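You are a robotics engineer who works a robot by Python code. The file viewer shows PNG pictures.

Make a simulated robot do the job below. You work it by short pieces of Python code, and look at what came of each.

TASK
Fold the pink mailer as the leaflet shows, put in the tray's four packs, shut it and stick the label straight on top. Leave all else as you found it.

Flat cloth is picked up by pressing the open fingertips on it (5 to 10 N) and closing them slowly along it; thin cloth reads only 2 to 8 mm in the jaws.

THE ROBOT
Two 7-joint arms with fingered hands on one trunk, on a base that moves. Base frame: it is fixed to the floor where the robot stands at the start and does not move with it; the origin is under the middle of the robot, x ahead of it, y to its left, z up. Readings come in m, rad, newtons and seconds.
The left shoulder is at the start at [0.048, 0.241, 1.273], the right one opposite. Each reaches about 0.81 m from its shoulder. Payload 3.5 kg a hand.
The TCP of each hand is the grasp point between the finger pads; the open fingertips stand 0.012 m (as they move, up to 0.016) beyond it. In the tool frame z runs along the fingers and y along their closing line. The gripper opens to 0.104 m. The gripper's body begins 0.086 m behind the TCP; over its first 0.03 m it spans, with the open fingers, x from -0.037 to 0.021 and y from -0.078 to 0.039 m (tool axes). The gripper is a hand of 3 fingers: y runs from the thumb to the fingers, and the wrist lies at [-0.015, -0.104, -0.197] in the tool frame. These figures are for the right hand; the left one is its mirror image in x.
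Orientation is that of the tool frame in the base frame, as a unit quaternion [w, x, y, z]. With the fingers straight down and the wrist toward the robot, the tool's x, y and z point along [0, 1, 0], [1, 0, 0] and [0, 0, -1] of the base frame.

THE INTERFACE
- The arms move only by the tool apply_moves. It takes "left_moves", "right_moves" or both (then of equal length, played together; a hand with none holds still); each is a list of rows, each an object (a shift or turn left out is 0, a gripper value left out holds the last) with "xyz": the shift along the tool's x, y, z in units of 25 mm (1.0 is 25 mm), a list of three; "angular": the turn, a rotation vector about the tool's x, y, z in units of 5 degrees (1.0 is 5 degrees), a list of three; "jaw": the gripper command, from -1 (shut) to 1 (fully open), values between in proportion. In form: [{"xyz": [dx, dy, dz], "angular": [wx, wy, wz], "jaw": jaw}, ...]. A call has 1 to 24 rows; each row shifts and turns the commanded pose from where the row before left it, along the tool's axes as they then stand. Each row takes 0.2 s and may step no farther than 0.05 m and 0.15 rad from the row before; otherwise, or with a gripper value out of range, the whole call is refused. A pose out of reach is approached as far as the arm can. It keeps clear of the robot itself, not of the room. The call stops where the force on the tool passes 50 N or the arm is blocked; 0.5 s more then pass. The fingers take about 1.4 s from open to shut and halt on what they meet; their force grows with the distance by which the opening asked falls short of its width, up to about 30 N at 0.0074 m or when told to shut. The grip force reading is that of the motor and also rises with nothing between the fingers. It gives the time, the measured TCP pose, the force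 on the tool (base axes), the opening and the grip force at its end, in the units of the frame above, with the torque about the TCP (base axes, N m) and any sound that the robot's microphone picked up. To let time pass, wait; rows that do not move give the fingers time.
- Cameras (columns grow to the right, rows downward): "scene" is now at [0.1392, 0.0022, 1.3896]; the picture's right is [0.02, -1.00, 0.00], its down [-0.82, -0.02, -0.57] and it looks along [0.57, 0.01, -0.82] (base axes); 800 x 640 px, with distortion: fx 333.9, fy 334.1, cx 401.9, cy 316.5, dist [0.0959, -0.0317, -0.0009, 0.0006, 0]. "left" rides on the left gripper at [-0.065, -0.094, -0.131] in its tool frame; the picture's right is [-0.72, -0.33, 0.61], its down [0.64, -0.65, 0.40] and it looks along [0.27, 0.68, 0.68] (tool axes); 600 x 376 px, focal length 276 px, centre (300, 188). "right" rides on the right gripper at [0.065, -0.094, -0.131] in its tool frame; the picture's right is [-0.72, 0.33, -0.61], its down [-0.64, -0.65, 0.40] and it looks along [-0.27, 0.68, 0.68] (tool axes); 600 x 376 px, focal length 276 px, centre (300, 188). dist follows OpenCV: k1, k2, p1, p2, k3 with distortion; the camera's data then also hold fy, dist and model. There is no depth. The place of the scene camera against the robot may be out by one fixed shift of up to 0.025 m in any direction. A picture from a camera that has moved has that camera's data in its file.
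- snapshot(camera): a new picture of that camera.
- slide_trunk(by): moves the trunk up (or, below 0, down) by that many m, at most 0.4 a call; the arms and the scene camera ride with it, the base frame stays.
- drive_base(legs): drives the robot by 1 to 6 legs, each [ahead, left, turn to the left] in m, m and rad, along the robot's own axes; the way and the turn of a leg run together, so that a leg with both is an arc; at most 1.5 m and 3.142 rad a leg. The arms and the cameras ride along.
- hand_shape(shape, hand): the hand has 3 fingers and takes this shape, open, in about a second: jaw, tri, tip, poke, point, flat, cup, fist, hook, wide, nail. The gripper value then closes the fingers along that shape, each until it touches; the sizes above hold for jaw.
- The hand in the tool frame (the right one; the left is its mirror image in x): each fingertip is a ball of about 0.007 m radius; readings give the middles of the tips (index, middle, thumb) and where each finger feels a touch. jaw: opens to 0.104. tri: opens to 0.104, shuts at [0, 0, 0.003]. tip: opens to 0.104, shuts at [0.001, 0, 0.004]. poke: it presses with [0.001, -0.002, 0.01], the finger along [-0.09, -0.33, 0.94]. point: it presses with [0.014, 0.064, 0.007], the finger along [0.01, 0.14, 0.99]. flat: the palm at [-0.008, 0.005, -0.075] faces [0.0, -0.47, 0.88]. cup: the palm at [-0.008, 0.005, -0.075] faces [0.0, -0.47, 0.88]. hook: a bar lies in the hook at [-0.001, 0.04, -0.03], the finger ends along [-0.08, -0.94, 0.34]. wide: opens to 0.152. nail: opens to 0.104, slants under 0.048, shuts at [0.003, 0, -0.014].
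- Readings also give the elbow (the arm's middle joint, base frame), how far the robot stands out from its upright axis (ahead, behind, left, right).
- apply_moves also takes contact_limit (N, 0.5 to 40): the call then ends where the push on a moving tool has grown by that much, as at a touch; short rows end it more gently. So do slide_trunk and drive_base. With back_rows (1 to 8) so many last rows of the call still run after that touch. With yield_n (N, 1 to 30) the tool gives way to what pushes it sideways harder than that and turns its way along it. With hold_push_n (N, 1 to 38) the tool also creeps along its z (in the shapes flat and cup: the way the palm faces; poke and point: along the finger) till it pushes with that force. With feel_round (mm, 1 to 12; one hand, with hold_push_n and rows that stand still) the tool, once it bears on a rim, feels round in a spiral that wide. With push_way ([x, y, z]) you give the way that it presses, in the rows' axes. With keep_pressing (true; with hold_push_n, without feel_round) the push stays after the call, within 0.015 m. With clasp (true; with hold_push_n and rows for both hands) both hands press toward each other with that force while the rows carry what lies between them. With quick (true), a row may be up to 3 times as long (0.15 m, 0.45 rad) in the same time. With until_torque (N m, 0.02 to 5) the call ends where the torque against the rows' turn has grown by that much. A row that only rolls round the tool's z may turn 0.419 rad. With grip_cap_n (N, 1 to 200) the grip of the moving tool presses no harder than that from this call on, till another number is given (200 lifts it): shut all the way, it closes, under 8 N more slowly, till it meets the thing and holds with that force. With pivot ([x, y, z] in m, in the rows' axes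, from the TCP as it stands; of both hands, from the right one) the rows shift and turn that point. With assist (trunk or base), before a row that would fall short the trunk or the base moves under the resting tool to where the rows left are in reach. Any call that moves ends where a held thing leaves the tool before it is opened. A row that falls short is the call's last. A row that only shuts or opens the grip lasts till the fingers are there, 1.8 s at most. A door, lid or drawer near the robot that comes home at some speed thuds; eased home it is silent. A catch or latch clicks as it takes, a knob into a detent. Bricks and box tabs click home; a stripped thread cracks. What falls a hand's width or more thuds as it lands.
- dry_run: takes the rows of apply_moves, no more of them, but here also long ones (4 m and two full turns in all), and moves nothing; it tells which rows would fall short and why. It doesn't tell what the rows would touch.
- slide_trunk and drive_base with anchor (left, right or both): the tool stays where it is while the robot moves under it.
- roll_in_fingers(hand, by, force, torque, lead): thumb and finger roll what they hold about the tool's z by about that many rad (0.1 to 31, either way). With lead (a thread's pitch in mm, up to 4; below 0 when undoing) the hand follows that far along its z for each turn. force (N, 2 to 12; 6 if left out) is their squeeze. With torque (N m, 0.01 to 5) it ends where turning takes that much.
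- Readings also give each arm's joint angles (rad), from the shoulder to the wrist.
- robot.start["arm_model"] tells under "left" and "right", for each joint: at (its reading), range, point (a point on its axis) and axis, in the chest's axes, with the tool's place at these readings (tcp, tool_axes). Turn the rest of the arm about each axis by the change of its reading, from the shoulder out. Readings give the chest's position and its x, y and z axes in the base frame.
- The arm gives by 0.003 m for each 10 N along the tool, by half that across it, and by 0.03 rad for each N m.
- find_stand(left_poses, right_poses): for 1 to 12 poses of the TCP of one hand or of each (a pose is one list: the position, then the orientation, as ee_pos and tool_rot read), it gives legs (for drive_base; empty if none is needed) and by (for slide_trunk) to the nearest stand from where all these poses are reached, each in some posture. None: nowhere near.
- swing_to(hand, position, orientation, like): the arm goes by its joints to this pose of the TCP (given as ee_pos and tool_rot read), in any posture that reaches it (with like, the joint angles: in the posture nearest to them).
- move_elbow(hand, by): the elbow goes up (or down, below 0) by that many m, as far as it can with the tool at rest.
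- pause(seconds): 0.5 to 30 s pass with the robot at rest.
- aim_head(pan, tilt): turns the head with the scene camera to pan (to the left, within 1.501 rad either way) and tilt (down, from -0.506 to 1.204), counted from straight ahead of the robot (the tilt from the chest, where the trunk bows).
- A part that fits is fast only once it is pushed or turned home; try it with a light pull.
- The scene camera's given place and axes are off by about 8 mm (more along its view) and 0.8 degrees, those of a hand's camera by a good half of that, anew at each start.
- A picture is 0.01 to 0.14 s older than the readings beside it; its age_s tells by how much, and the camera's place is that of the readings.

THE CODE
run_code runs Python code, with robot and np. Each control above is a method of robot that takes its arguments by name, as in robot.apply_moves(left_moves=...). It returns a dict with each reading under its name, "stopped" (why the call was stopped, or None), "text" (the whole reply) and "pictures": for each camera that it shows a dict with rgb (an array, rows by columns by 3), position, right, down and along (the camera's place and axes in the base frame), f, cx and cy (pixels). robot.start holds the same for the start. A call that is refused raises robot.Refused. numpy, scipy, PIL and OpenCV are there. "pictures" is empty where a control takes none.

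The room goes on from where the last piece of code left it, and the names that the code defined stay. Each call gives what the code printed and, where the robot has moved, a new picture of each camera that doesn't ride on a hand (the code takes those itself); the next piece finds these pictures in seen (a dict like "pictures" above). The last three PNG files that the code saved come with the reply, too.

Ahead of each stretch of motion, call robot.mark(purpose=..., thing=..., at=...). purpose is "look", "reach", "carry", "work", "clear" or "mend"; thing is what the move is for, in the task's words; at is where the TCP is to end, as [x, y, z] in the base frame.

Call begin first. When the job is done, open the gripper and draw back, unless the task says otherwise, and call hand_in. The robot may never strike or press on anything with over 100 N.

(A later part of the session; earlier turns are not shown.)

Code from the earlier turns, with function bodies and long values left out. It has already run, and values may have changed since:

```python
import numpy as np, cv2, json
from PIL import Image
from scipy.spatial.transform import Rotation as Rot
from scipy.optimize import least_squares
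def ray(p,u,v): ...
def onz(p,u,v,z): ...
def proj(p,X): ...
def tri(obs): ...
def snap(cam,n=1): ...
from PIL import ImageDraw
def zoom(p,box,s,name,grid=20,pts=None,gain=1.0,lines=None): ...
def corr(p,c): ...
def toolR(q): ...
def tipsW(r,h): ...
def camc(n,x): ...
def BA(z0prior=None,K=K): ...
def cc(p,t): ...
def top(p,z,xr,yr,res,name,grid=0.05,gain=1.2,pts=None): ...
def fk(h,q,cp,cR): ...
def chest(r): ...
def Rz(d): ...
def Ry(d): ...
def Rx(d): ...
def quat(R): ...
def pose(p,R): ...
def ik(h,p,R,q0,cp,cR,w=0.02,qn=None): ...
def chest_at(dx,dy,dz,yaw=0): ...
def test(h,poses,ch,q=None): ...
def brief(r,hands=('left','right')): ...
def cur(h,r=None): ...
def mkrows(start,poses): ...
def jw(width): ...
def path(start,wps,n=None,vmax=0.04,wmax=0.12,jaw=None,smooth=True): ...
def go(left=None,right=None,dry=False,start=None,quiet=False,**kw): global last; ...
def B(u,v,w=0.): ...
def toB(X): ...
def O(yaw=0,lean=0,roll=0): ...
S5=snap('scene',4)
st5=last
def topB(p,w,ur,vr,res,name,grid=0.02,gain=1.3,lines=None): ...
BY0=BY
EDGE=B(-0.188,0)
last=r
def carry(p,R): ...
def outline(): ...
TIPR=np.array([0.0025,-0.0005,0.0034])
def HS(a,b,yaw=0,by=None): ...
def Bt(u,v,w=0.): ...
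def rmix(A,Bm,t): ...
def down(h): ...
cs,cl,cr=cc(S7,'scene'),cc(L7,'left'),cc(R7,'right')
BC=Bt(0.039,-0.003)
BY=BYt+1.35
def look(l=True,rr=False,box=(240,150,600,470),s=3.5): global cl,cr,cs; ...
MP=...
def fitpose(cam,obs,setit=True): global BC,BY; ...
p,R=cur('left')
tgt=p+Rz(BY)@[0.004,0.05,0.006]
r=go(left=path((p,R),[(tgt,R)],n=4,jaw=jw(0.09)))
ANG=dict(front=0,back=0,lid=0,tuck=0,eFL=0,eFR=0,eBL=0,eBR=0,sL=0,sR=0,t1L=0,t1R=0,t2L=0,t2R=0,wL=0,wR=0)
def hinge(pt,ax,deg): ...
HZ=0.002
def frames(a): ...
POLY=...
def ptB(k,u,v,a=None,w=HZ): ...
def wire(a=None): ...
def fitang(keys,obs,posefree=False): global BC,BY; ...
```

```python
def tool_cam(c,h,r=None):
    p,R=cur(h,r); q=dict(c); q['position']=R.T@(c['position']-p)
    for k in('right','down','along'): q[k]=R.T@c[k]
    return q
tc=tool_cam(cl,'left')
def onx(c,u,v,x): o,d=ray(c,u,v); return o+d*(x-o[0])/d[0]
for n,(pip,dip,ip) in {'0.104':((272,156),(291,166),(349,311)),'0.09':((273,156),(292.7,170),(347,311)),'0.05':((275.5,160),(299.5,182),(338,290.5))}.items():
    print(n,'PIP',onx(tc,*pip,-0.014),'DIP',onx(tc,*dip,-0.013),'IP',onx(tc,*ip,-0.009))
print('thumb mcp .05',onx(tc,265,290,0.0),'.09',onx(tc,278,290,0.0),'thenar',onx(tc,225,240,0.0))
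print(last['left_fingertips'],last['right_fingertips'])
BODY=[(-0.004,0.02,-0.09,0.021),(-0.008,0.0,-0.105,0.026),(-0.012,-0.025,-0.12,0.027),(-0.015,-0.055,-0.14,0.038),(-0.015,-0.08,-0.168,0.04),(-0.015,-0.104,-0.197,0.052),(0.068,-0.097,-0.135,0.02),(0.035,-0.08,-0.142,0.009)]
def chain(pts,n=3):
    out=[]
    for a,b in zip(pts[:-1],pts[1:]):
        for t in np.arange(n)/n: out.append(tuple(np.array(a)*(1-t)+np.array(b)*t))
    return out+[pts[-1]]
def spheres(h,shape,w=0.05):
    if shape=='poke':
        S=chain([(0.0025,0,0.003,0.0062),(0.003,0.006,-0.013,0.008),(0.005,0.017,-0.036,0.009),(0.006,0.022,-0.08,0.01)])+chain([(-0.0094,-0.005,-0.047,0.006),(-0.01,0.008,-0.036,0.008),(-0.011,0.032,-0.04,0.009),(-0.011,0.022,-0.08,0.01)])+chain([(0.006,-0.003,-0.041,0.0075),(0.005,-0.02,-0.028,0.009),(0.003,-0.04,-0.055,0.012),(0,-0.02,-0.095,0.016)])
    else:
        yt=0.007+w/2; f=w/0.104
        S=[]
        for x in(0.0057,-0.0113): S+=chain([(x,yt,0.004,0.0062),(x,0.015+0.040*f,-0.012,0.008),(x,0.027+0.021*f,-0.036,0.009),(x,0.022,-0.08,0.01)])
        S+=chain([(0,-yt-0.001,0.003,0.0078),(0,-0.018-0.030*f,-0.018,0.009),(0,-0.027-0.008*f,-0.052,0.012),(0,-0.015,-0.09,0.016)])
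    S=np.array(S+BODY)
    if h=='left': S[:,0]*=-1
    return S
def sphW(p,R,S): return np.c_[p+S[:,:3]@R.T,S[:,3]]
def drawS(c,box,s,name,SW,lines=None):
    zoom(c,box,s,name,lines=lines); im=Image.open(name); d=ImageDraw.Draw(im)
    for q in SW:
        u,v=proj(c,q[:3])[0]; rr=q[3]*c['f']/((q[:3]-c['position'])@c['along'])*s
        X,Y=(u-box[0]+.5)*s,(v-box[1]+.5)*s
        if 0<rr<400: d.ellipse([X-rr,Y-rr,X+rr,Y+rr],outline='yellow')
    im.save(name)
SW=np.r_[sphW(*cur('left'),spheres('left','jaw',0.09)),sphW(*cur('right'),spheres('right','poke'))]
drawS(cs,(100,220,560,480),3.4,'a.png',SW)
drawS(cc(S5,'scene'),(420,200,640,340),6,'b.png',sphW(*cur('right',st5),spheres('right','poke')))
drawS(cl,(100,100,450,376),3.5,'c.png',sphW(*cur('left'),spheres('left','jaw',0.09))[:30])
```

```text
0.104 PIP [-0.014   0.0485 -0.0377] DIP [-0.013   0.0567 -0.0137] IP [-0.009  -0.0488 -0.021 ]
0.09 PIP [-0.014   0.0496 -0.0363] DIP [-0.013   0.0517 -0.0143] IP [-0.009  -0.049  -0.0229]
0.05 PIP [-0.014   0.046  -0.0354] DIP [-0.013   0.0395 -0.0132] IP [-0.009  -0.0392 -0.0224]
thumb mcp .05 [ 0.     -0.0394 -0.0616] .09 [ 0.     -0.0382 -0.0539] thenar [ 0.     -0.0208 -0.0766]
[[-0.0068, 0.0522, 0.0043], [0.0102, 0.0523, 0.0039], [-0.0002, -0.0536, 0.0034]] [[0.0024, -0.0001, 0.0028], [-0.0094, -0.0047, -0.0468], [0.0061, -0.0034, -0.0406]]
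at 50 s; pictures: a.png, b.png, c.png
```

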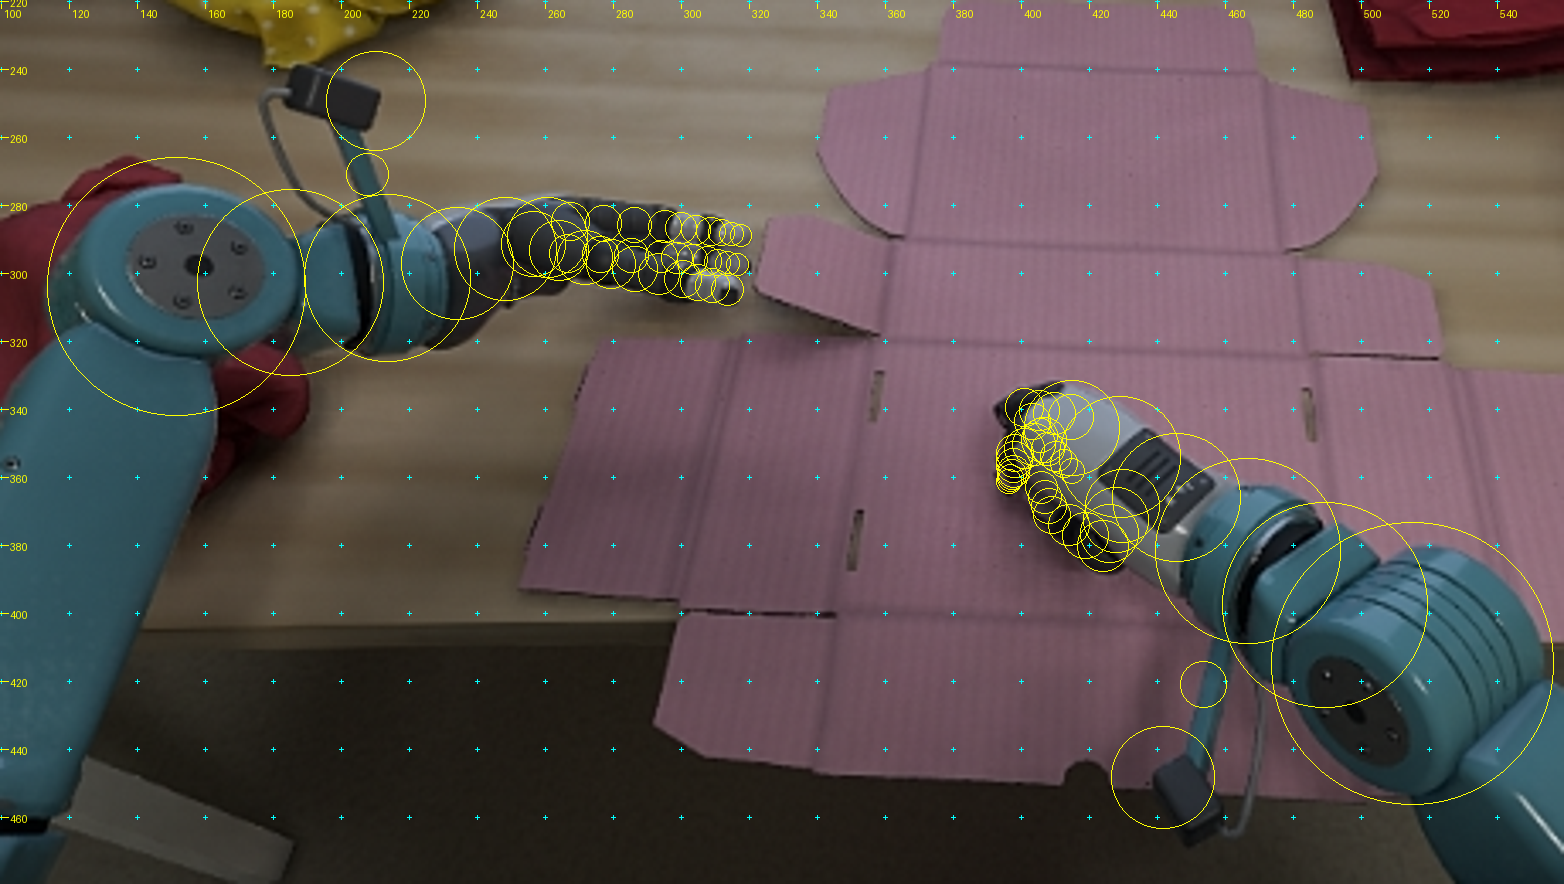

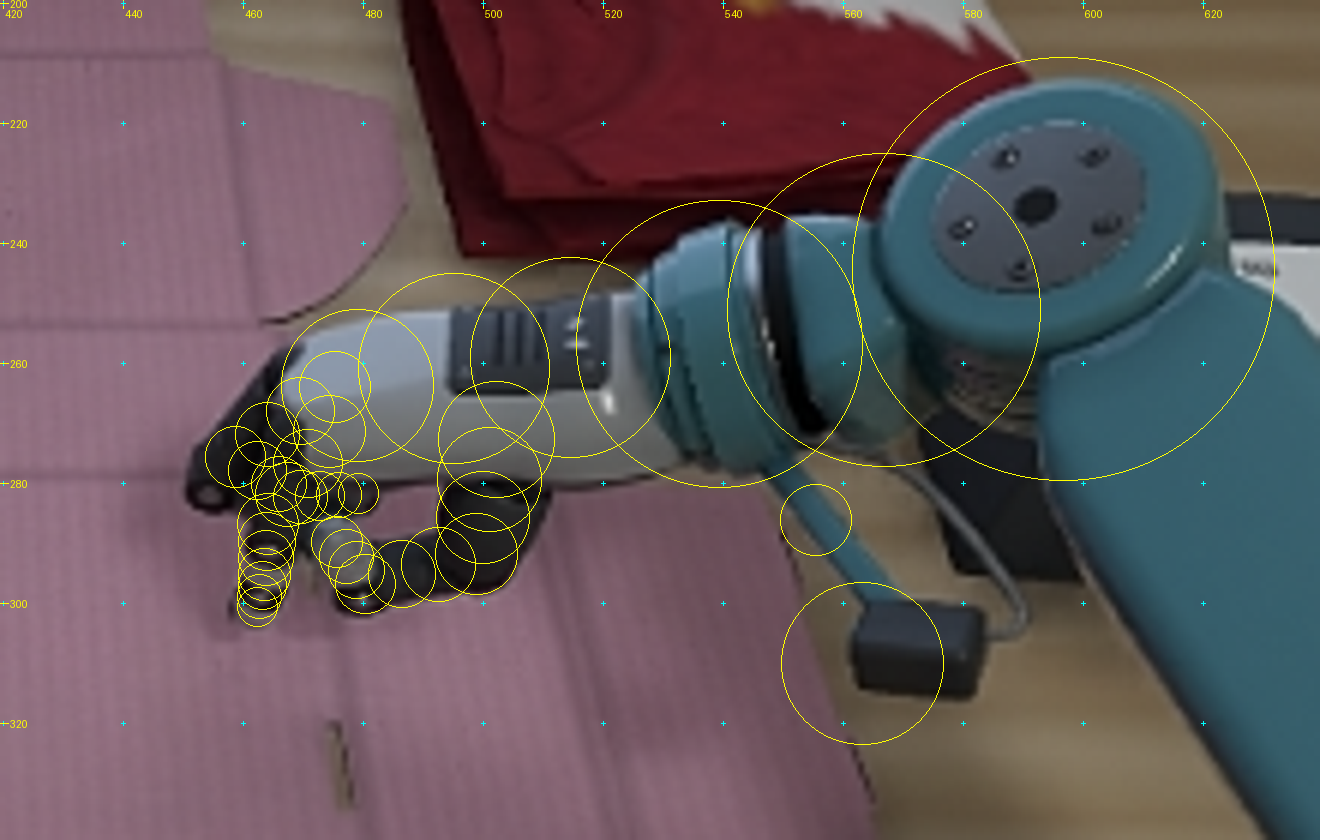

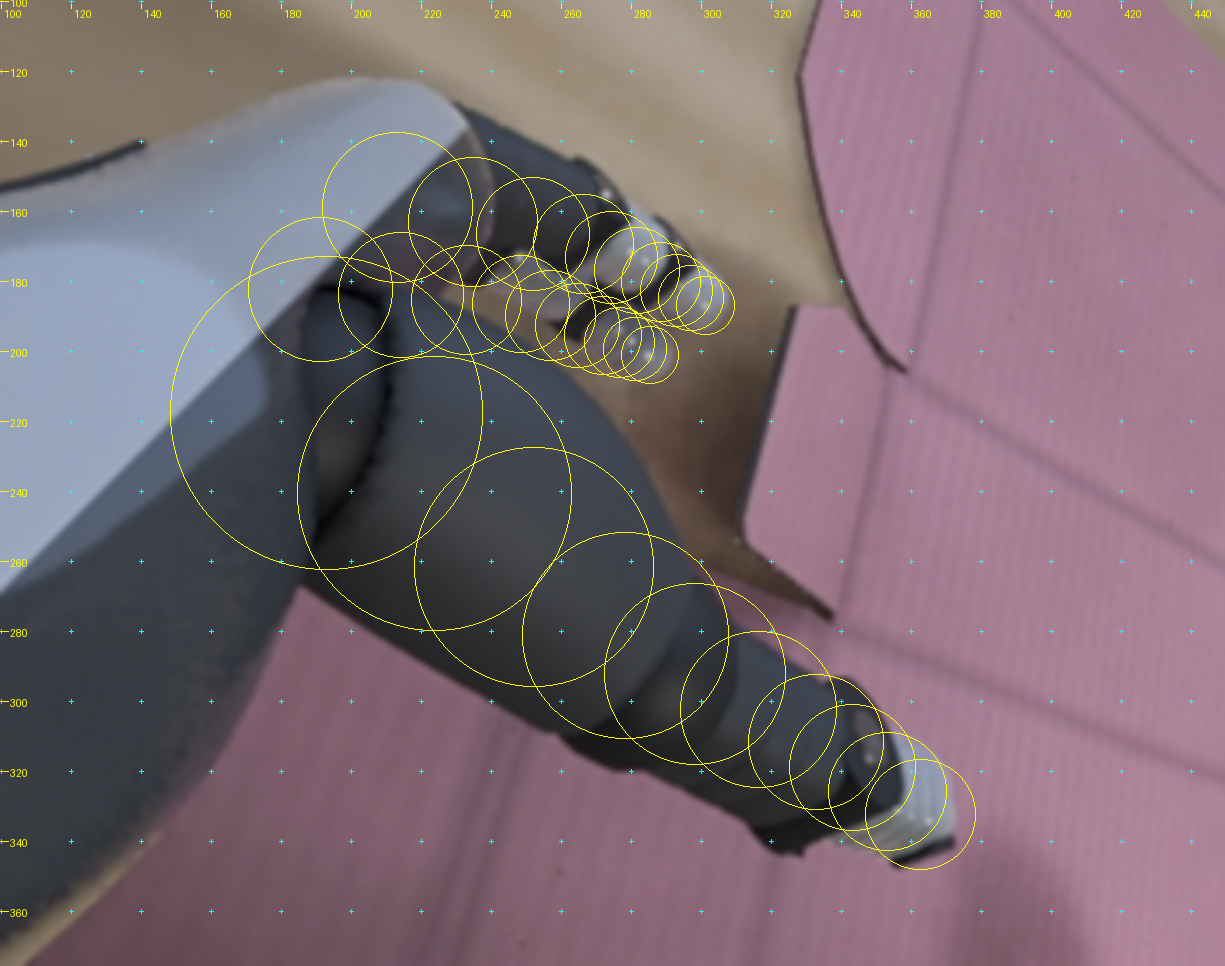

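```python
BODY=[(-0.004,0.02,-0.09,0.021),(-0.008,0.0,-0.105,0.025),(-0.012,-0.025,-0.12,0.026),(-0.015,-0.055,-0.14,0.035),(-0.015,-0.08,-0.168,0.036),(-0.015,-0.104,-0.197,0.05),(0.068,-0.102,-0.139,0.02),(0.035,-0.08,-0.142,0.008)]
def spheres(h,shape,w=0.05):
    if shape=='poke':
        S=chain([(0.0025,0,0.003,0.0062),(0.003,0.006,-0.013,0.008),(0.005,0.017,-0.036,0.009),(0.006,0.026,-0.08,0.01)])+chain([(-0.0094,-0.005,-0.047,0.006),(-0.01,0.01,-0.036,0.008),(-0.011,0.036,-0.036,0.009),(-0.011,0.026,-0.08,0.01)])+chain([(0.006,-0.003,-0.041,0.007),(0.005,-0.02,-0.028,0.009),(0.003,-0.04,-0.055,0.012),(0,-0.024,-0.078,0.018)])
    elif shape=='nail':
        yt=0.007+w/2; S=chain([(0.002,yt,-0.014,0.007),(0.003,yt+0.018,-0.017,0.008),(0.004,yt+0.028,-0.037,0.009),(0.006,0.028,-0.08,0.01)])+chain([(-0.0094,-0.005,-0.047,0.006),(-0.01,0.01,-0.036,0.008),(-0.011,0.036,-0.036,0.009),(-0.011,0.026,-0.08,0.01)])+chain([(0.002,-yt,-0.0145,0.0075),(0,-yt-0.024,-0.02,0.009),(0,-0.04,-0.055,0.012),(0,-0.024,-0.078,0.018)])
    else:
        yt=0.007+w/2; f=w/0.104
        S=[]
        for x in(0.0057,-0.0113): S+=chain([(x,yt,0.004,0.0062),(x,0.022+0.035*f,-0.013,0.008),(x,0.039+0.011*f,-0.036,0.009),(x,0.028,-0.08,0.01)])
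        S+=chain([(0,-yt-0.001,0.003,0.007),(0,-0.026-0.025*f,-0.021,0.009),(0,-0.038,-0.057,0.012),(0,-0.024,-0.076,0.018)])
    S=np.array(S+BODY)
    if h=='left': S[:,0]*=-1
    return S
NAMES=['i%d'%i for i in range(10)]+['m%d'%i for i in range(10)]+['t%d'%i for i in range(10)]+['knuck','palm1','palm2','flange','neck','wrist','cam','brk']
from matplotlib.path import Path as MPath
def polydist(pg,Q):
    pg=np.array(pg); a=pg; b=np.roll(pg,-1,0); ab=b-a
    t=np.clip(((Q[:,None,:2]-a)*ab).sum(2)/(ab*ab).sum(1),0,1)
    d=np.linalg.norm(Q[:,None,:2]-(a+t[...,None]*ab),axis=2).min(1)
    d[MPath(pg).contains_points(Q[:,:2])]=0
    return np.hypot(d,np.maximum(np.abs(Q[:,2]-0.001)-0.001,0))
def clear(p,R,S,a=None,T0=None,thr=0.006,table=True):
    W=sphW(p,R,S); Q=(W[:,:3]-BC)@Rz(BY); out=[]
    T=frames(a or ANG)
    for k,pg in POLY.items():
        M=T[k] if T0 is None else T0@T[k]
        q=(Q-M[:3,3])@M[:3,:3]; d=polydist(pg,q)-W[:,3]; i=d.argmin()
        if d[i]<thr: out.append('%s:%s%s%.0f'%(k,NAMES[i],'+' if q[i,2]>0.001 else '_',d[i]*1000) if d[i]>=0 else '%s:%s%s(%.0f)'%(k,NAMES[i],'+' if q[i,2]>0.001 else '_',d[i]*1000))
    if table:
        e=(W[:,:3]-EDGE)@Rz(BY0)[:,0]; h=W[:,2]-0.78
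        d=np.where(e>0,h,np.hypot(e,np.maximum(h,0)))-W[:,3]; i=d.argmin()
        if d[i]<thr+0.004: out.append('TABLE:%s %.0f'%(NAMES[i],d[i]*1000))
    return ' '.join(out)
def tipL(w): return np.array([-0.0057,0.007+w/2,0.004])
T0=hinge([-0.079,0,0],[0,-1,0],17)
for yaw,a,b,w,s,wi in[(-0,15,35,0.07,0.105,0.045),(-20,15,35,0.07,0.105,0.045),(-20,15,35,0.05,0.11,0.045),(-25,12,35,0.06,0.10,0.045),(-15,12,35,0.06,0.115,0.05),(-25,10,30,0.07,0.10,0.05)]:
    R=HS(a,b,yaw); tip=B(-0.079+(0.158+s)*np.cos(np.radians(17))+0.008,0.10,wi); p=tip-R@tipL(w)
    print((yaw,a,b,w,s,wi),'z',R[:,2])
    for back in(0.09,0.06,0.03,0): print('   ',back,clear(p-R[:,2]*[1,1,0]*back,R,spheres('left','jaw',w),T0=T0))
    test('left',[('in',p,R)],chest(last),q=last['left_joint angles'])
```

```text
Traceback (most recent call last):
  File "code39", line 17, in <module>
    from matplotlib.path import Path as MPath
ModuleNotFoundError: No module named 'matplotlib'
at 50 s; pictures: none, as the robot has not moved
```

```python
def polydist(pg,Q):
    pg=np.array(pg); a=pg; b=np.roll(pg,-1,0); ab=b-a; rel=Q[:,None,:2]-a
    t=np.clip((rel*ab).sum(2)/(ab*ab).sum(1),0,1)
    d=np.linalg.norm(rel-t[...,None]*ab,axis=2).min(1)
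    cr=ab[:,0]*rel[...,1]-ab[:,1]*rel[...,0]
    d[(cr>=-1e-7).all(1)|(cr<=1e-7).all(1)]=0
    return np.hypot(d,np.maximum(np.abs(Q[:,2]-0.001)-0.001,0))
def clear(p,R,S,a=None,T0=None,thr=0.006,table=True):
    W=sphW(p,R,S); Q=(W[:,:3]-BC)@Rz(BY); out=[]
    T=frames(a or ANG)
    for k,pg in POLY.items():
        M=T[k] if T0 is None else T0@T[k]
        q=(Q-M[:3,3])@M[:3,:3]; d=polydist(pg,q)-W[:,3]; i=d.argmin()
        if d[i]<thr: out.append('%s:%s%s[%.0f]'%(k,NAMES[i],'+' if q[i,2]>0.001 else '_',d[i]*1000))
    if table:
        e=(W[:,:3]-EDGE)@Rz(BY0)[:,0]; h=W[:,2]-0.78
        d=np.where(e>0,h,np.hypot(e,np.maximum(h,0)))-W[:,3]; i=d.argmin()
        if d[i]<thr+0.004: out.append('TABLE:%s[%.0f]'%(NAMES[i],d[i]*1000))
    return ' '.join(out)
def tipL(w): return np.array([-0.0057,0.007+w/2,0.004])
T0=hinge([-0.079,0,0],[0,-1,0],17)
for yaw,a,b,w,s,wi in[(-0,15,35,0.07,0.105,0.045),(-20,15,35,0.07,0.105,0.045),(-20,15,35,0.05,0.11,0.045),(-25,12,35,0.06,0.10,0.045),(-15,12,35,0.06,0.115,0.05),(-25,10,30,0.07,0.10,0.05),(-25,10,40,0.07,0.10,0.05)]:
    R=HS(a,b,yaw); tip=B(-0.079+(0.158+s)*np.cos(np.radians(17))+0.008,0.10,wi); p=tip-R@tipL(w)
    print((yaw,a,b,w,s,wi),'z',R[:,2])
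    for back in(0.09,0.06,0.03,0): print('   ',back,clear(p-R[:,2]*[1,1,0]*back,R,spheres('left','jaw',w),T0=T0))
    test('left',[('in',p,R)],chest(last),q=last['left_joint angles'])
```

```text
(0, 15, 35, 0.07, 0.105, 0.045) z [-0.0024 -0.9659 -0.2588]
    0.09 eBL:t0_[-6]
    0.06 eBL:t4+[-9]
    0.03 eBL:t7+[-12]
    0 eBL:t9+[-13] wL:i8_[3]
in         ep 0.000 er 0.00 [ 0.55  0.2  -0.23  1.38  1.03 -1.06  0.99] elbow [0.3  0.26 0.92] wrist [0.57 0.23 0.94]
(-20, 15, 35, 0.07, 0.105, 0.045) z [-0.3327 -0.9068 -0.2588]
    0.09 
    0.06 eBL:t0_[-3]
    0.03 eBL:t3+[-6]
    0 eBL:t5+[-1] wL:i9_[2]
in         ep 0.000 er 0.00 [ 0.83  0.17 -0.21  0.91  1.24 -1.32  0.51] elbow [0.36 0.26 0.97] wrist [0.64 0.26 0.94]
(-20, 15, 35, 0.05, 0.11, 0.045) z [-0.3327 -0.9068 -0.2588]
    0.09 
    0.06 
    0.03 eBL:t0_[-1]
    0 back:t0+[3] lid:t0+[6] eBL:t4+[-1] wL:knuck_[3]
in         ep 0.000 er 0.00 [ 0.9   0.14 -0.19  0.76  1.23 -1.31  0.43] elbow [0.38 0.25 0.98] wrist [0.65 0.26 0.94]
(-25, 12, 35, 0.06, 0.1, 0.045) z [-0.4156 -0.8855 -0.2079]
    0.09 
    0.06 
    0.03 eBL:t1+[-8]
    0 eBL:t5+[-5] wL:knuck_[5]
in         ep 0.000 er 0.00 [ 0.97  0.13 -0.16  0.61  1.26 -1.4   0.31] elbow [0.39 0.25 1.  ] wrist [0.66 0.27 0.93]
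(-15, 12, 35, 0.06, 0.115, 0.05) z [-0.2555 -0.9442 -0.2079]
    0.09 
    0.06 
    0.03 eBL:t2+[1]
    0 eBL:t5+[3] wL:knuck_[4]
in         ep 0.000 er 0.00 [ 0.82  0.16 -0.18  0.91  1.25 -1.26  0.55] elbow [0.36 0.25 0.97] wrist [0.64 0.26 0.93]
(-25, 10, 30, 0.07, 0.1, 0.05) z [-0.4184 -0.8915 -0.1736]
    0.09 
    0.06 eBL:t0_[4]
    0.03 eBL:t2_[-8]
    0 eBL:t5+[-8] wL:i9_[5]
in         ep 0.000 er 0.00 [ 0.94  0.14 -0.11  0.61  1.32 -1.41  0.22] elbow [0.39 0.25 0.99] wrist [0.66 0.28 0.92]
(-25, 10, 40, 0.07, 0.1, 0.05) z [-0.4184 -0.8915 -0.1736]
    0.09 
    0.06 
    0.03 eBL:t2+[3]
    0 eBL:t5+[5] wL:knuck_[2]
in         ep 0.000 er 0.00 [ 0.96  0.14 -0.17  0.66  1.26 -1.44  0.45] elbow [0.39 0.25 1.  ] wrist [0.66 0.27 0.94]
at 50 s; pictures: none, as the robot has not moved
```

```python
wL=0.06; Rin=HS(12,45,-12); tip=B(-0.079+(0.158+0.115)*np.cos(np.radians(17))+0.008,0.098,0.052); pin=tip-Rin@tipL(wL)
zh=Rin[:,2]*[1,1,0]; zh/=np.linalg.norm(zh); ppre=pin-0.102*zh
for back in(0.102,0.08,0.06,0.04,0.02,0): print(back,clear(pin-zh*back,Rin,spheres('left','jaw',wL),T0=T0))
for t in(0,5,10,14): print('tilt',t,clear(ppre,Rin,spheres('left','jaw',wL),T0=hinge([-0.079,0,0],[0,-1,0],t)))
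Rlev=O(68,26)
p,R=cur('right'); st_r=(p+[0,0,-0.0055],R)
pr=path(st_r,[(p+[-0.004,0,0.012],R),(B(-0.095,0.032,0.024)-Rlev@TIPR,Rlev),(B(-0.113,0.03,0.016)-Rlev@TIPR,Rlev)],n=8)
q,Q=cur('left')
pl=path((q,Q),[(q+[0.025,0.02,0.012],rmix(Q,Rin,0.3)),(ppre,Rin)],n=8,jaw=jw(wL))
for w in pl: print(clear(w[0],w[1],spheres('left','jaw',0.075)),end=' | ')
go(left=pl+[[pin,Rin]],right=pr+[[pr[-1][0]+[0,0,-0.02],Rlev]],dry=True,start={'right':st_r})
```

```text
0.102 
0.08 
0.06 
0.04 
0.02 
0 wL:knuck_[0]
tilt 0 
tilt 5 
tilt 10 
tilt 14 
 |  |  |  |  |  |  |  | every row is in reach
left fingertips at the last pose, as now bent (base frame): [[0.726, 0.047, 0.822], [0.715, 0.052, 0.811], [0.647, 0.051, 0.891]]
right fingertips at the last pose, as now bent (base frame): [[0.411, -0.021, 0.773], [0.412, -0.048, 0.816], [0.399, -0.04, 0.811]]
at 50 s; pictures: scene
```

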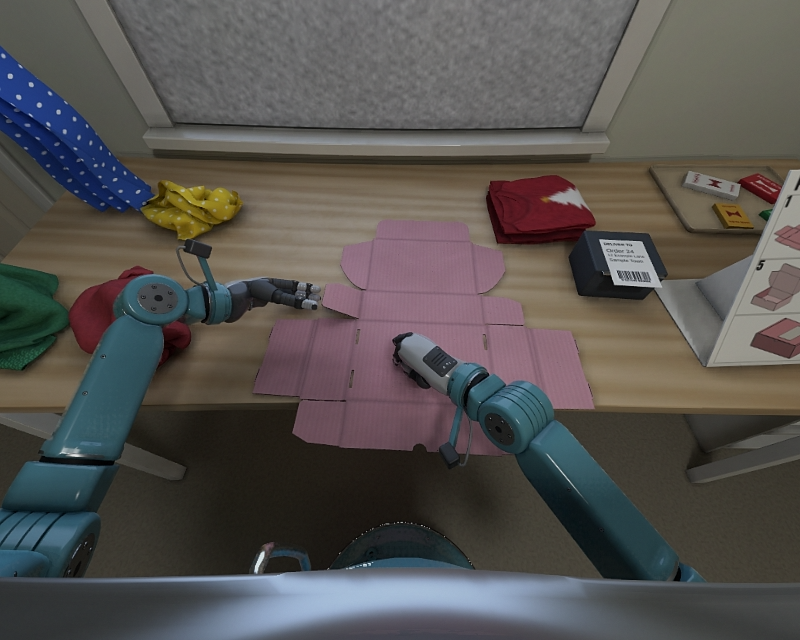

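```python
robot.mark(purpose='mend',thing='pink mailer: lever the back wall off the table',at=[float(a) for a in B(-0.113,0.03,-0.005)-Rlev@TIPR])
r=go(left=pl,right=pr,start={'right':st_r})
print(toB(tipsW(r,'right')[0]))
p,R=cur('right')
r=go(right=path((p,R),[(B(-0.112,0.03,-0.0065)-Rlev@TIPR,Rlev)],n=6))
print(toB(tipsW(r,'right')[0]),[toB(t) for t in tipsW(r,'left')])
def wireT(T0,a=None):
    T=frames(a or ANG); return [[B(*(T0@T[k]@np.array([u,v,HZ,1]))[:3]) for u,v in pg+pg[:1]] for k,pg in POLY.items()]
look(); zoom(cs,(240,150,620,470),3.5,'a.png',lines=wireT(T0)); zoom(cl,(0,0,600,376),2.2,'b.png',lines=wireT(T0),grid=50)
```

```text
t 53.1 stopped: None
left [0.7061 0.1522 0.8542] [0.177, 0.372, 0.683, -0.604] F [0.1, -0.7, -0.6] M [-0.02, 0.01, -0.01] w 0.0601 gf 0.1 q [1.009, 0.288, -0.202, 0.602, 1.3, -1.36, 0.565]
right [ 0.4123 -0.0247  0.7969] [0.04, 0.187, 0.958, 0.215] F [-0.8, 0.6, -0.8] M [-0.01, 0.02, 0.0] w 0.0 gf 0.1 q [0.11, 0.548, -0.761, 2.161, 0.712, -0.682, -0.387]
  * left joints allow a turn about the tool's z of [0.524, -0.349]
  * right joints allow a turn about the tool's z of [0.698, -3.84]
[-0.115   0.0262  0.0142]
t 54.7 stopped: None
right [ 0.4122 -0.0209  0.7762] [0.043, 0.187, 0.956, 0.223] F [-4.0, -1.8, 5.6] M [0.02, 0.03, -0.01] w 0.0 gf 0.1 q [0.11, 0.548, -0.794, 2.087, 0.74, -0.593, -0.442]
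  * right_touch [[-0.0025, 0.0033, 0.0099], None, None]
  * right joints allow a turn about the tool's z of [0.698, -4.014]
[-0.1131  0.0329 -0.0061] [array([0.2111, 0.1982, 0.0517]), array([0.2007, 0.2038, 0.0402]), array([0.1542, 0.2024, 0.1003])]
at 55 s; pictures: scene, a.png, b.png
```

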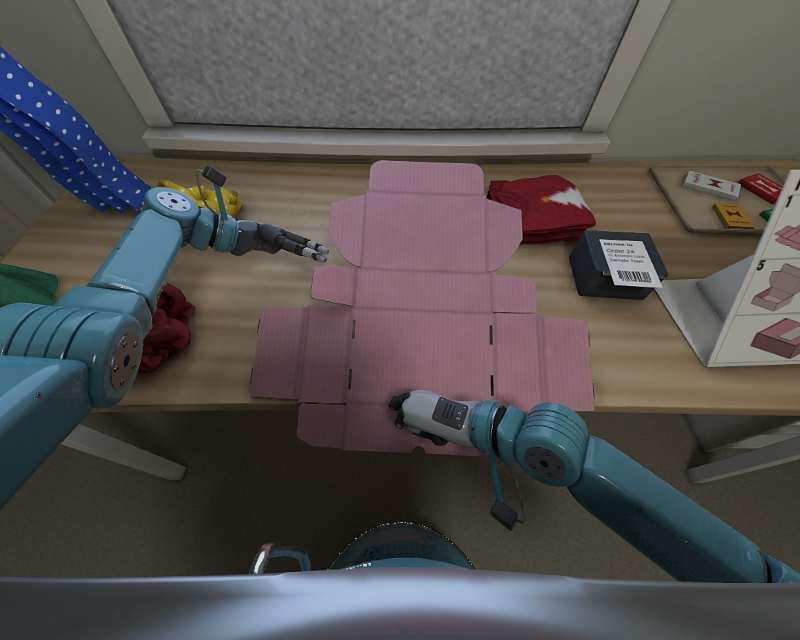

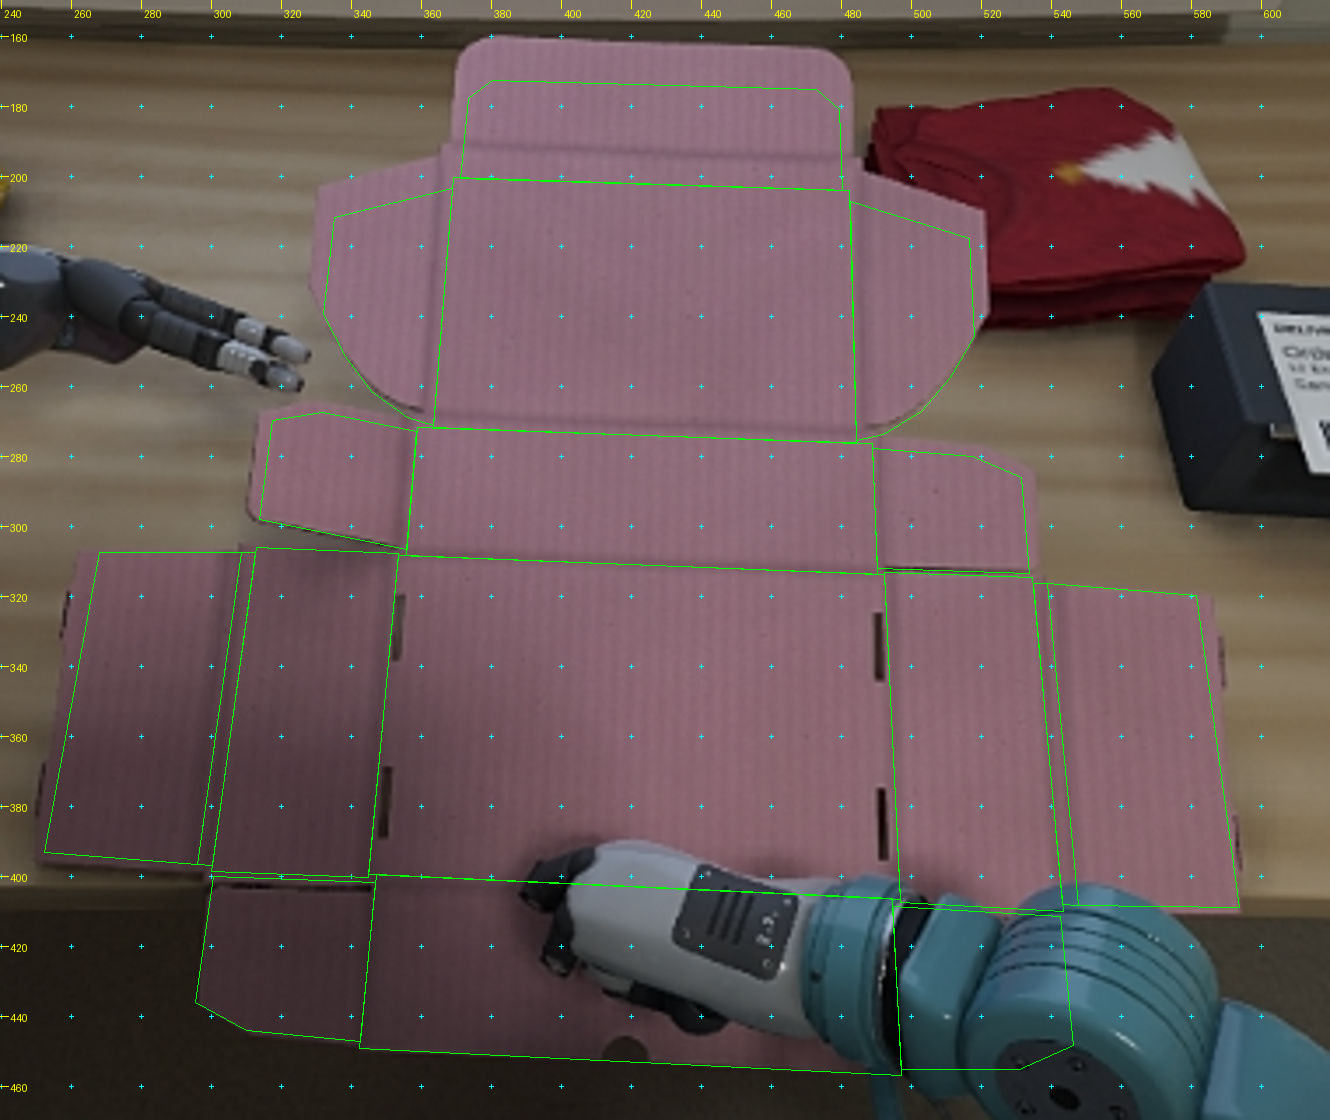

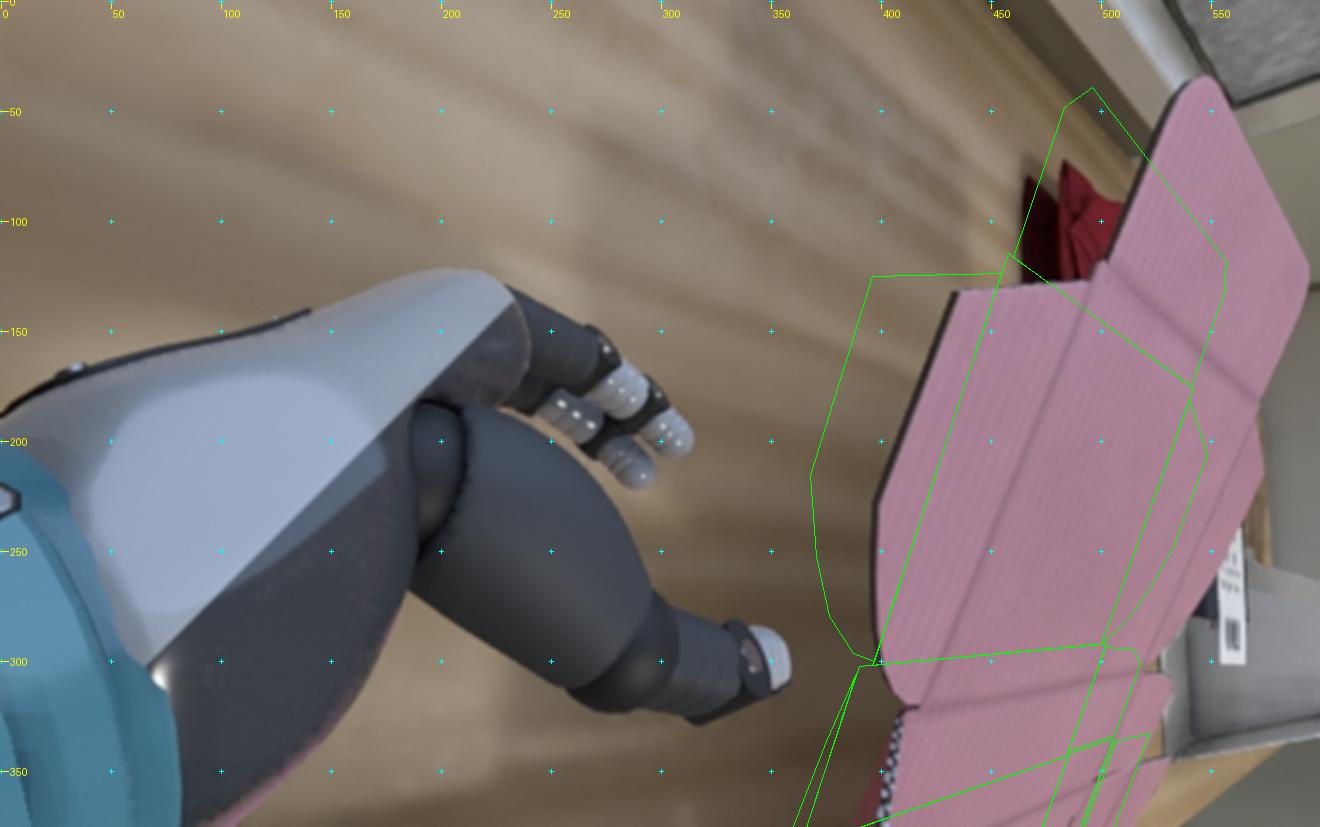

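```python
obs=[(cs,'floor',0.042,0.1167,(353.5,328.5)),(cs,'floor',-0.042,0.1167,(349.7,379)),(cs,'floor',0.042,-0.1167,(490.7,334.5)),(cs,'floor',-0.042,-0.1167,(491.7,385)),(cs,'wL',.275,.175,(330.7,203)),(cs,'wR',.275,-.175,(520.5,210)),(cl,'wL',.275,.175,(434.5,132)),(cl,'wL',.215,.175,(397.5,228)),(cl,'lid',.152,.111,(416.5,320.5))]
def f(x):
    T=np.eye(4); T[:3,:3]=Rz(x[3]); T[:2,3]=x[1:3]; T=T@hinge([-0.079,0,0],[0,-1,0],x[0]); a=dict(ANG,back=x[4])
    f.T=T
    return np.concatenate([proj(c,B(*(T@np.r_[ptB(k,u,v,a),1])[:3]))[0]-px for c,k,u,v,px in obs])
s=least_squares(f,[20,0,0,0,0],x_scale=[1,.001,.001,1,1]); f(s.x); print(s.x,np.round(s.fun,1)); T0=f.T
for wi,du in((0.052,0),(0.06,-0.008),(0.065,-0.008)):
    pin=B(0.190+du,0.098,wi)-Rin@tipL(wL); print(wi,[clear(pin-zh*back,Rin,spheres('left','jaw',wL),T0=T0) for back in(0.102,0.08,0.06,0.04,0.02,0)])
```

```text
[22.6758 -0.0023  0.002  -0.4162 -2.4578] [-0.4 -1.1 -0.8 -1.6 -0.3 -0.7 -0.7 -0.3  1.3  0.9  1.1  0.8  0.3 -0.8 -1.1  3.2  0.9 -2. ]
0.052 ['', '', 'wL:t0+[6]', 'wL:t0+[-1]', 'back:t0+[4] lid:t0+[4] wL:t0+[-0]', 'back:t0+[3] lid:t0+[1] wL:t9+[-1]']
0.06 ['', '', '', '', '', '']
0.065 ['', '', '', '', '', '']
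at 55 s; pictures: none, as the robot has not moved
```

```python
BC=B(-0.002,0.002); BY=BY-0.4
pin=B(0.184,0.096,0.062)-Rin@tipL(wL)
robot.mark(purpose='reach',thing='pink mailer: back wall',at=[float(a) for a in pin])
r=go(left=path(cur('left'),[(pin-0.06*zh,Rin),(pin,Rin)],n=6))
print([toB(t) for t in tipsW(r,'left')])
Rh=O(45,32)
p,R=cur('right')
pr=path((p,R),[(p+[0.002,0,0.022],R),(B(-0.095,0.032,0.043)-rmix(R,Rh,0.2)@TIPR,rmix(R,Rh,0.2)),(B(-0.012,0.035,0.046)-Rh@TIPR,Rh)],n=9)
q,Q=cur('left'); pl=path((q,Q),[(q+[0.002,0,-0.018],Q)],n=6)
print(clear(pl[-1][0],Q,spheres('left','jaw',wL),T0=hinge([-0.079,0,0],[0,-1,0],11)))
robot.mark(purpose='reach',thing='pink mailer: floor panel',at=[float(a) for a in pr[-1][0]])
r=go(left=pl,right=pr)
print(toB(tipsW(r,'right')[0]),[toB(t) for t in tipsW(r,'left')])
look()
```

```text
t 56.2 stopped: None
left [0.68   0.0503 0.8646] [0.177, 0.372, 0.683, -0.604] F [-0.2, 0.5, 0.4] M [0.0, -0.01, 0.01] w 0.0601 gf 0.0 q [0.799, 0.199, -0.265, 1.08, 1.189, -1.292, 0.915]
  * right_touch [[-0.0039, 0.0051, 0.01], None, None]
  * left joints allow a turn about the tool's z of [1.047, -0.873]
[array([0.1868, 0.0958, 0.0618]), array([0.1764, 0.1013, 0.0503]), array([0.1298, 0.0996, 0.1104])]
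lid:i3_[1] wL:i7_[-8]
t 58.5 stopped: None
left [0.6807 0.0512 0.8478] [0.177, 0.372, 0.682, -0.604] F [0.0, 0.0, -0.3] M [0.0, 0.03, 0.03] w 0.0617 gf 0.1 q [0.799, 0.187, -0.262, 1.014, 1.196, -1.264, 0.855]
right [ 0.5148 -0.0187  0.8284] [0.106, 0.374, 0.887, 0.25] F [0.2, 0.7, 0.6] M [-0.01, -0.02, 0.02] w 0.0 gf 0.0 q [0.038, 0.215, -0.55, 2.089, 0.311, -0.695, -0.187]
  * left_touch [[-0.0169, 0.0293, -0.0614], None, None]
  * left joints allow a turn about the tool's z of [1.047, -0.698]
  * right joints allow a turn about the tool's z of [0.175, -5.236]
[-0.0065  0.0341  0.0463] [array([0.1874, 0.096 , 0.0453]), array([0.1771, 0.1021, 0.0335]), array([0.1305, 0.1005, 0.0936])]
at 59 s; pictures: scene, a.png, b.png
```

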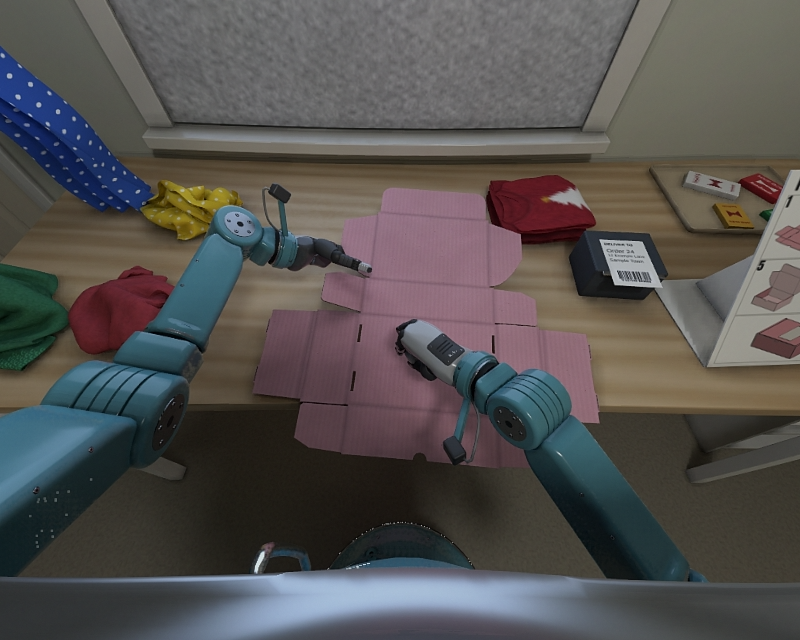

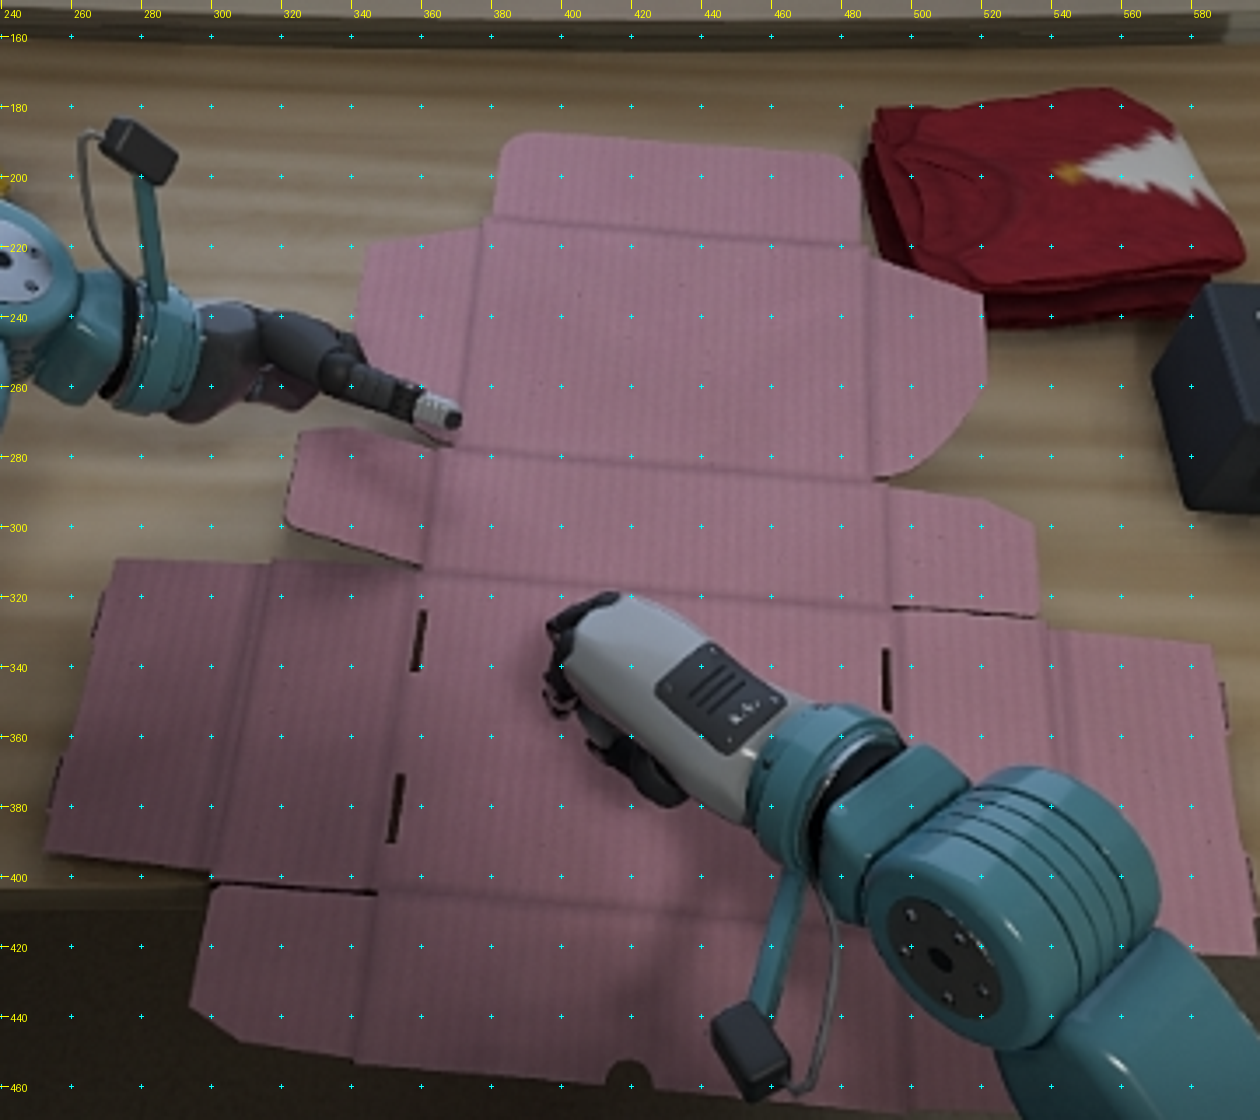

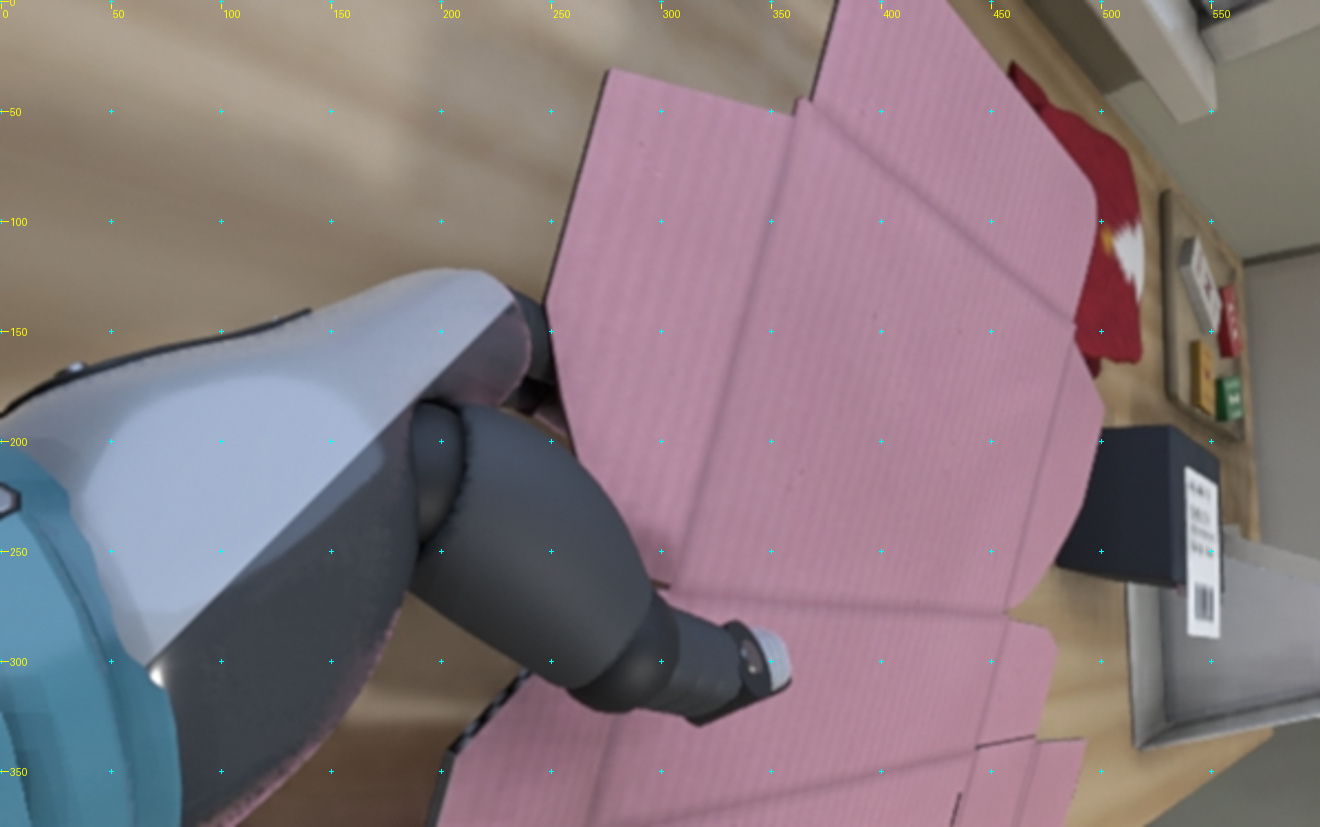

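```python
p,R=cur('right'); q,Q=cur('left')
robot.mark(purpose='work',thing='pink mailer: hold the floor down',at=[float(a) for a in p+[0,0,-0.04]])
r=go(right=path((p,R),[(p+[-0.003,-0.002,-0.04],R)],n=7),left=path((q,Q),[(q+0.008*zh+[-0.002,0,0],Q)],n=7))
p,R=cur('right')
r=go(right=[[p,R]]*5,hold_push_n=18,push_way=down('right'),keep_pressing=True)
print(toB(tipsW(r,'right')[0]),[toB(t) for t in tipsW(r,'left')])
look()
```

```text
t 60.4 stopped: None
left [0.6752 0.0439 0.8479] [0.177, 0.37, 0.682, -0.606] F [-0.1, 0.5, -3.4] M [-0.09, 0.11, 0.05] w 0.0613 gf 0.0 q [0.775, 0.18, -0.267, 1.054, 1.183, -1.258, 0.887]
right [ 0.512  -0.0186  0.7956] [0.11, 0.375, 0.884, 0.256] F [2.4, -0.3, 11.0] M [0.03, -0.02, -0.01] w 0.0 gf 0.1 q [0.021, 0.237, -0.571, 1.984, 0.332, -0.55, -0.213]
  * left_touch [[-0.0142, 0.0293, -0.0624], None, None]
  * right_touch [[0.0026, -0.0002, 0.0065], None, None]
  * left joints allow a turn about the tool's z of [1.047, -0.873]
  * right joints allow a turn about the tool's z of [0.175, -5.061]
t 62.0 stopped: None
right [ 0.5133 -0.0176  0.7896] [0.111, 0.374, 0.884, 0.258] F [1.6, -1.0, 15.1] M [0.01, -0.02, -0.02] w 0.0 gf 0.0 q [0.021, 0.241, -0.576, 1.963, 0.339, -0.52, -0.218]
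  * left_mean force [-0.73, 1.14, -4.01]
  * left_touch [[-0.0141, 0.027, -0.0652], None, None]
  * right_mean force [0.43, -1.96, 13.06]
  * right_still pressing with 18
  * right_touch [[0.0016, -0.0008, 0.0069], None, None]
  * right joints allow a turn about the tool's z of [0.175, -5.061]
[-0.008   0.0352  0.0076] [array([0.1824, 0.0886, 0.0457]), array([0.1715, 0.0949, 0.0338]), array([0.1252, 0.0934, 0.094 ])]
at 62 s; pictures: scene, a.png, b.png
```

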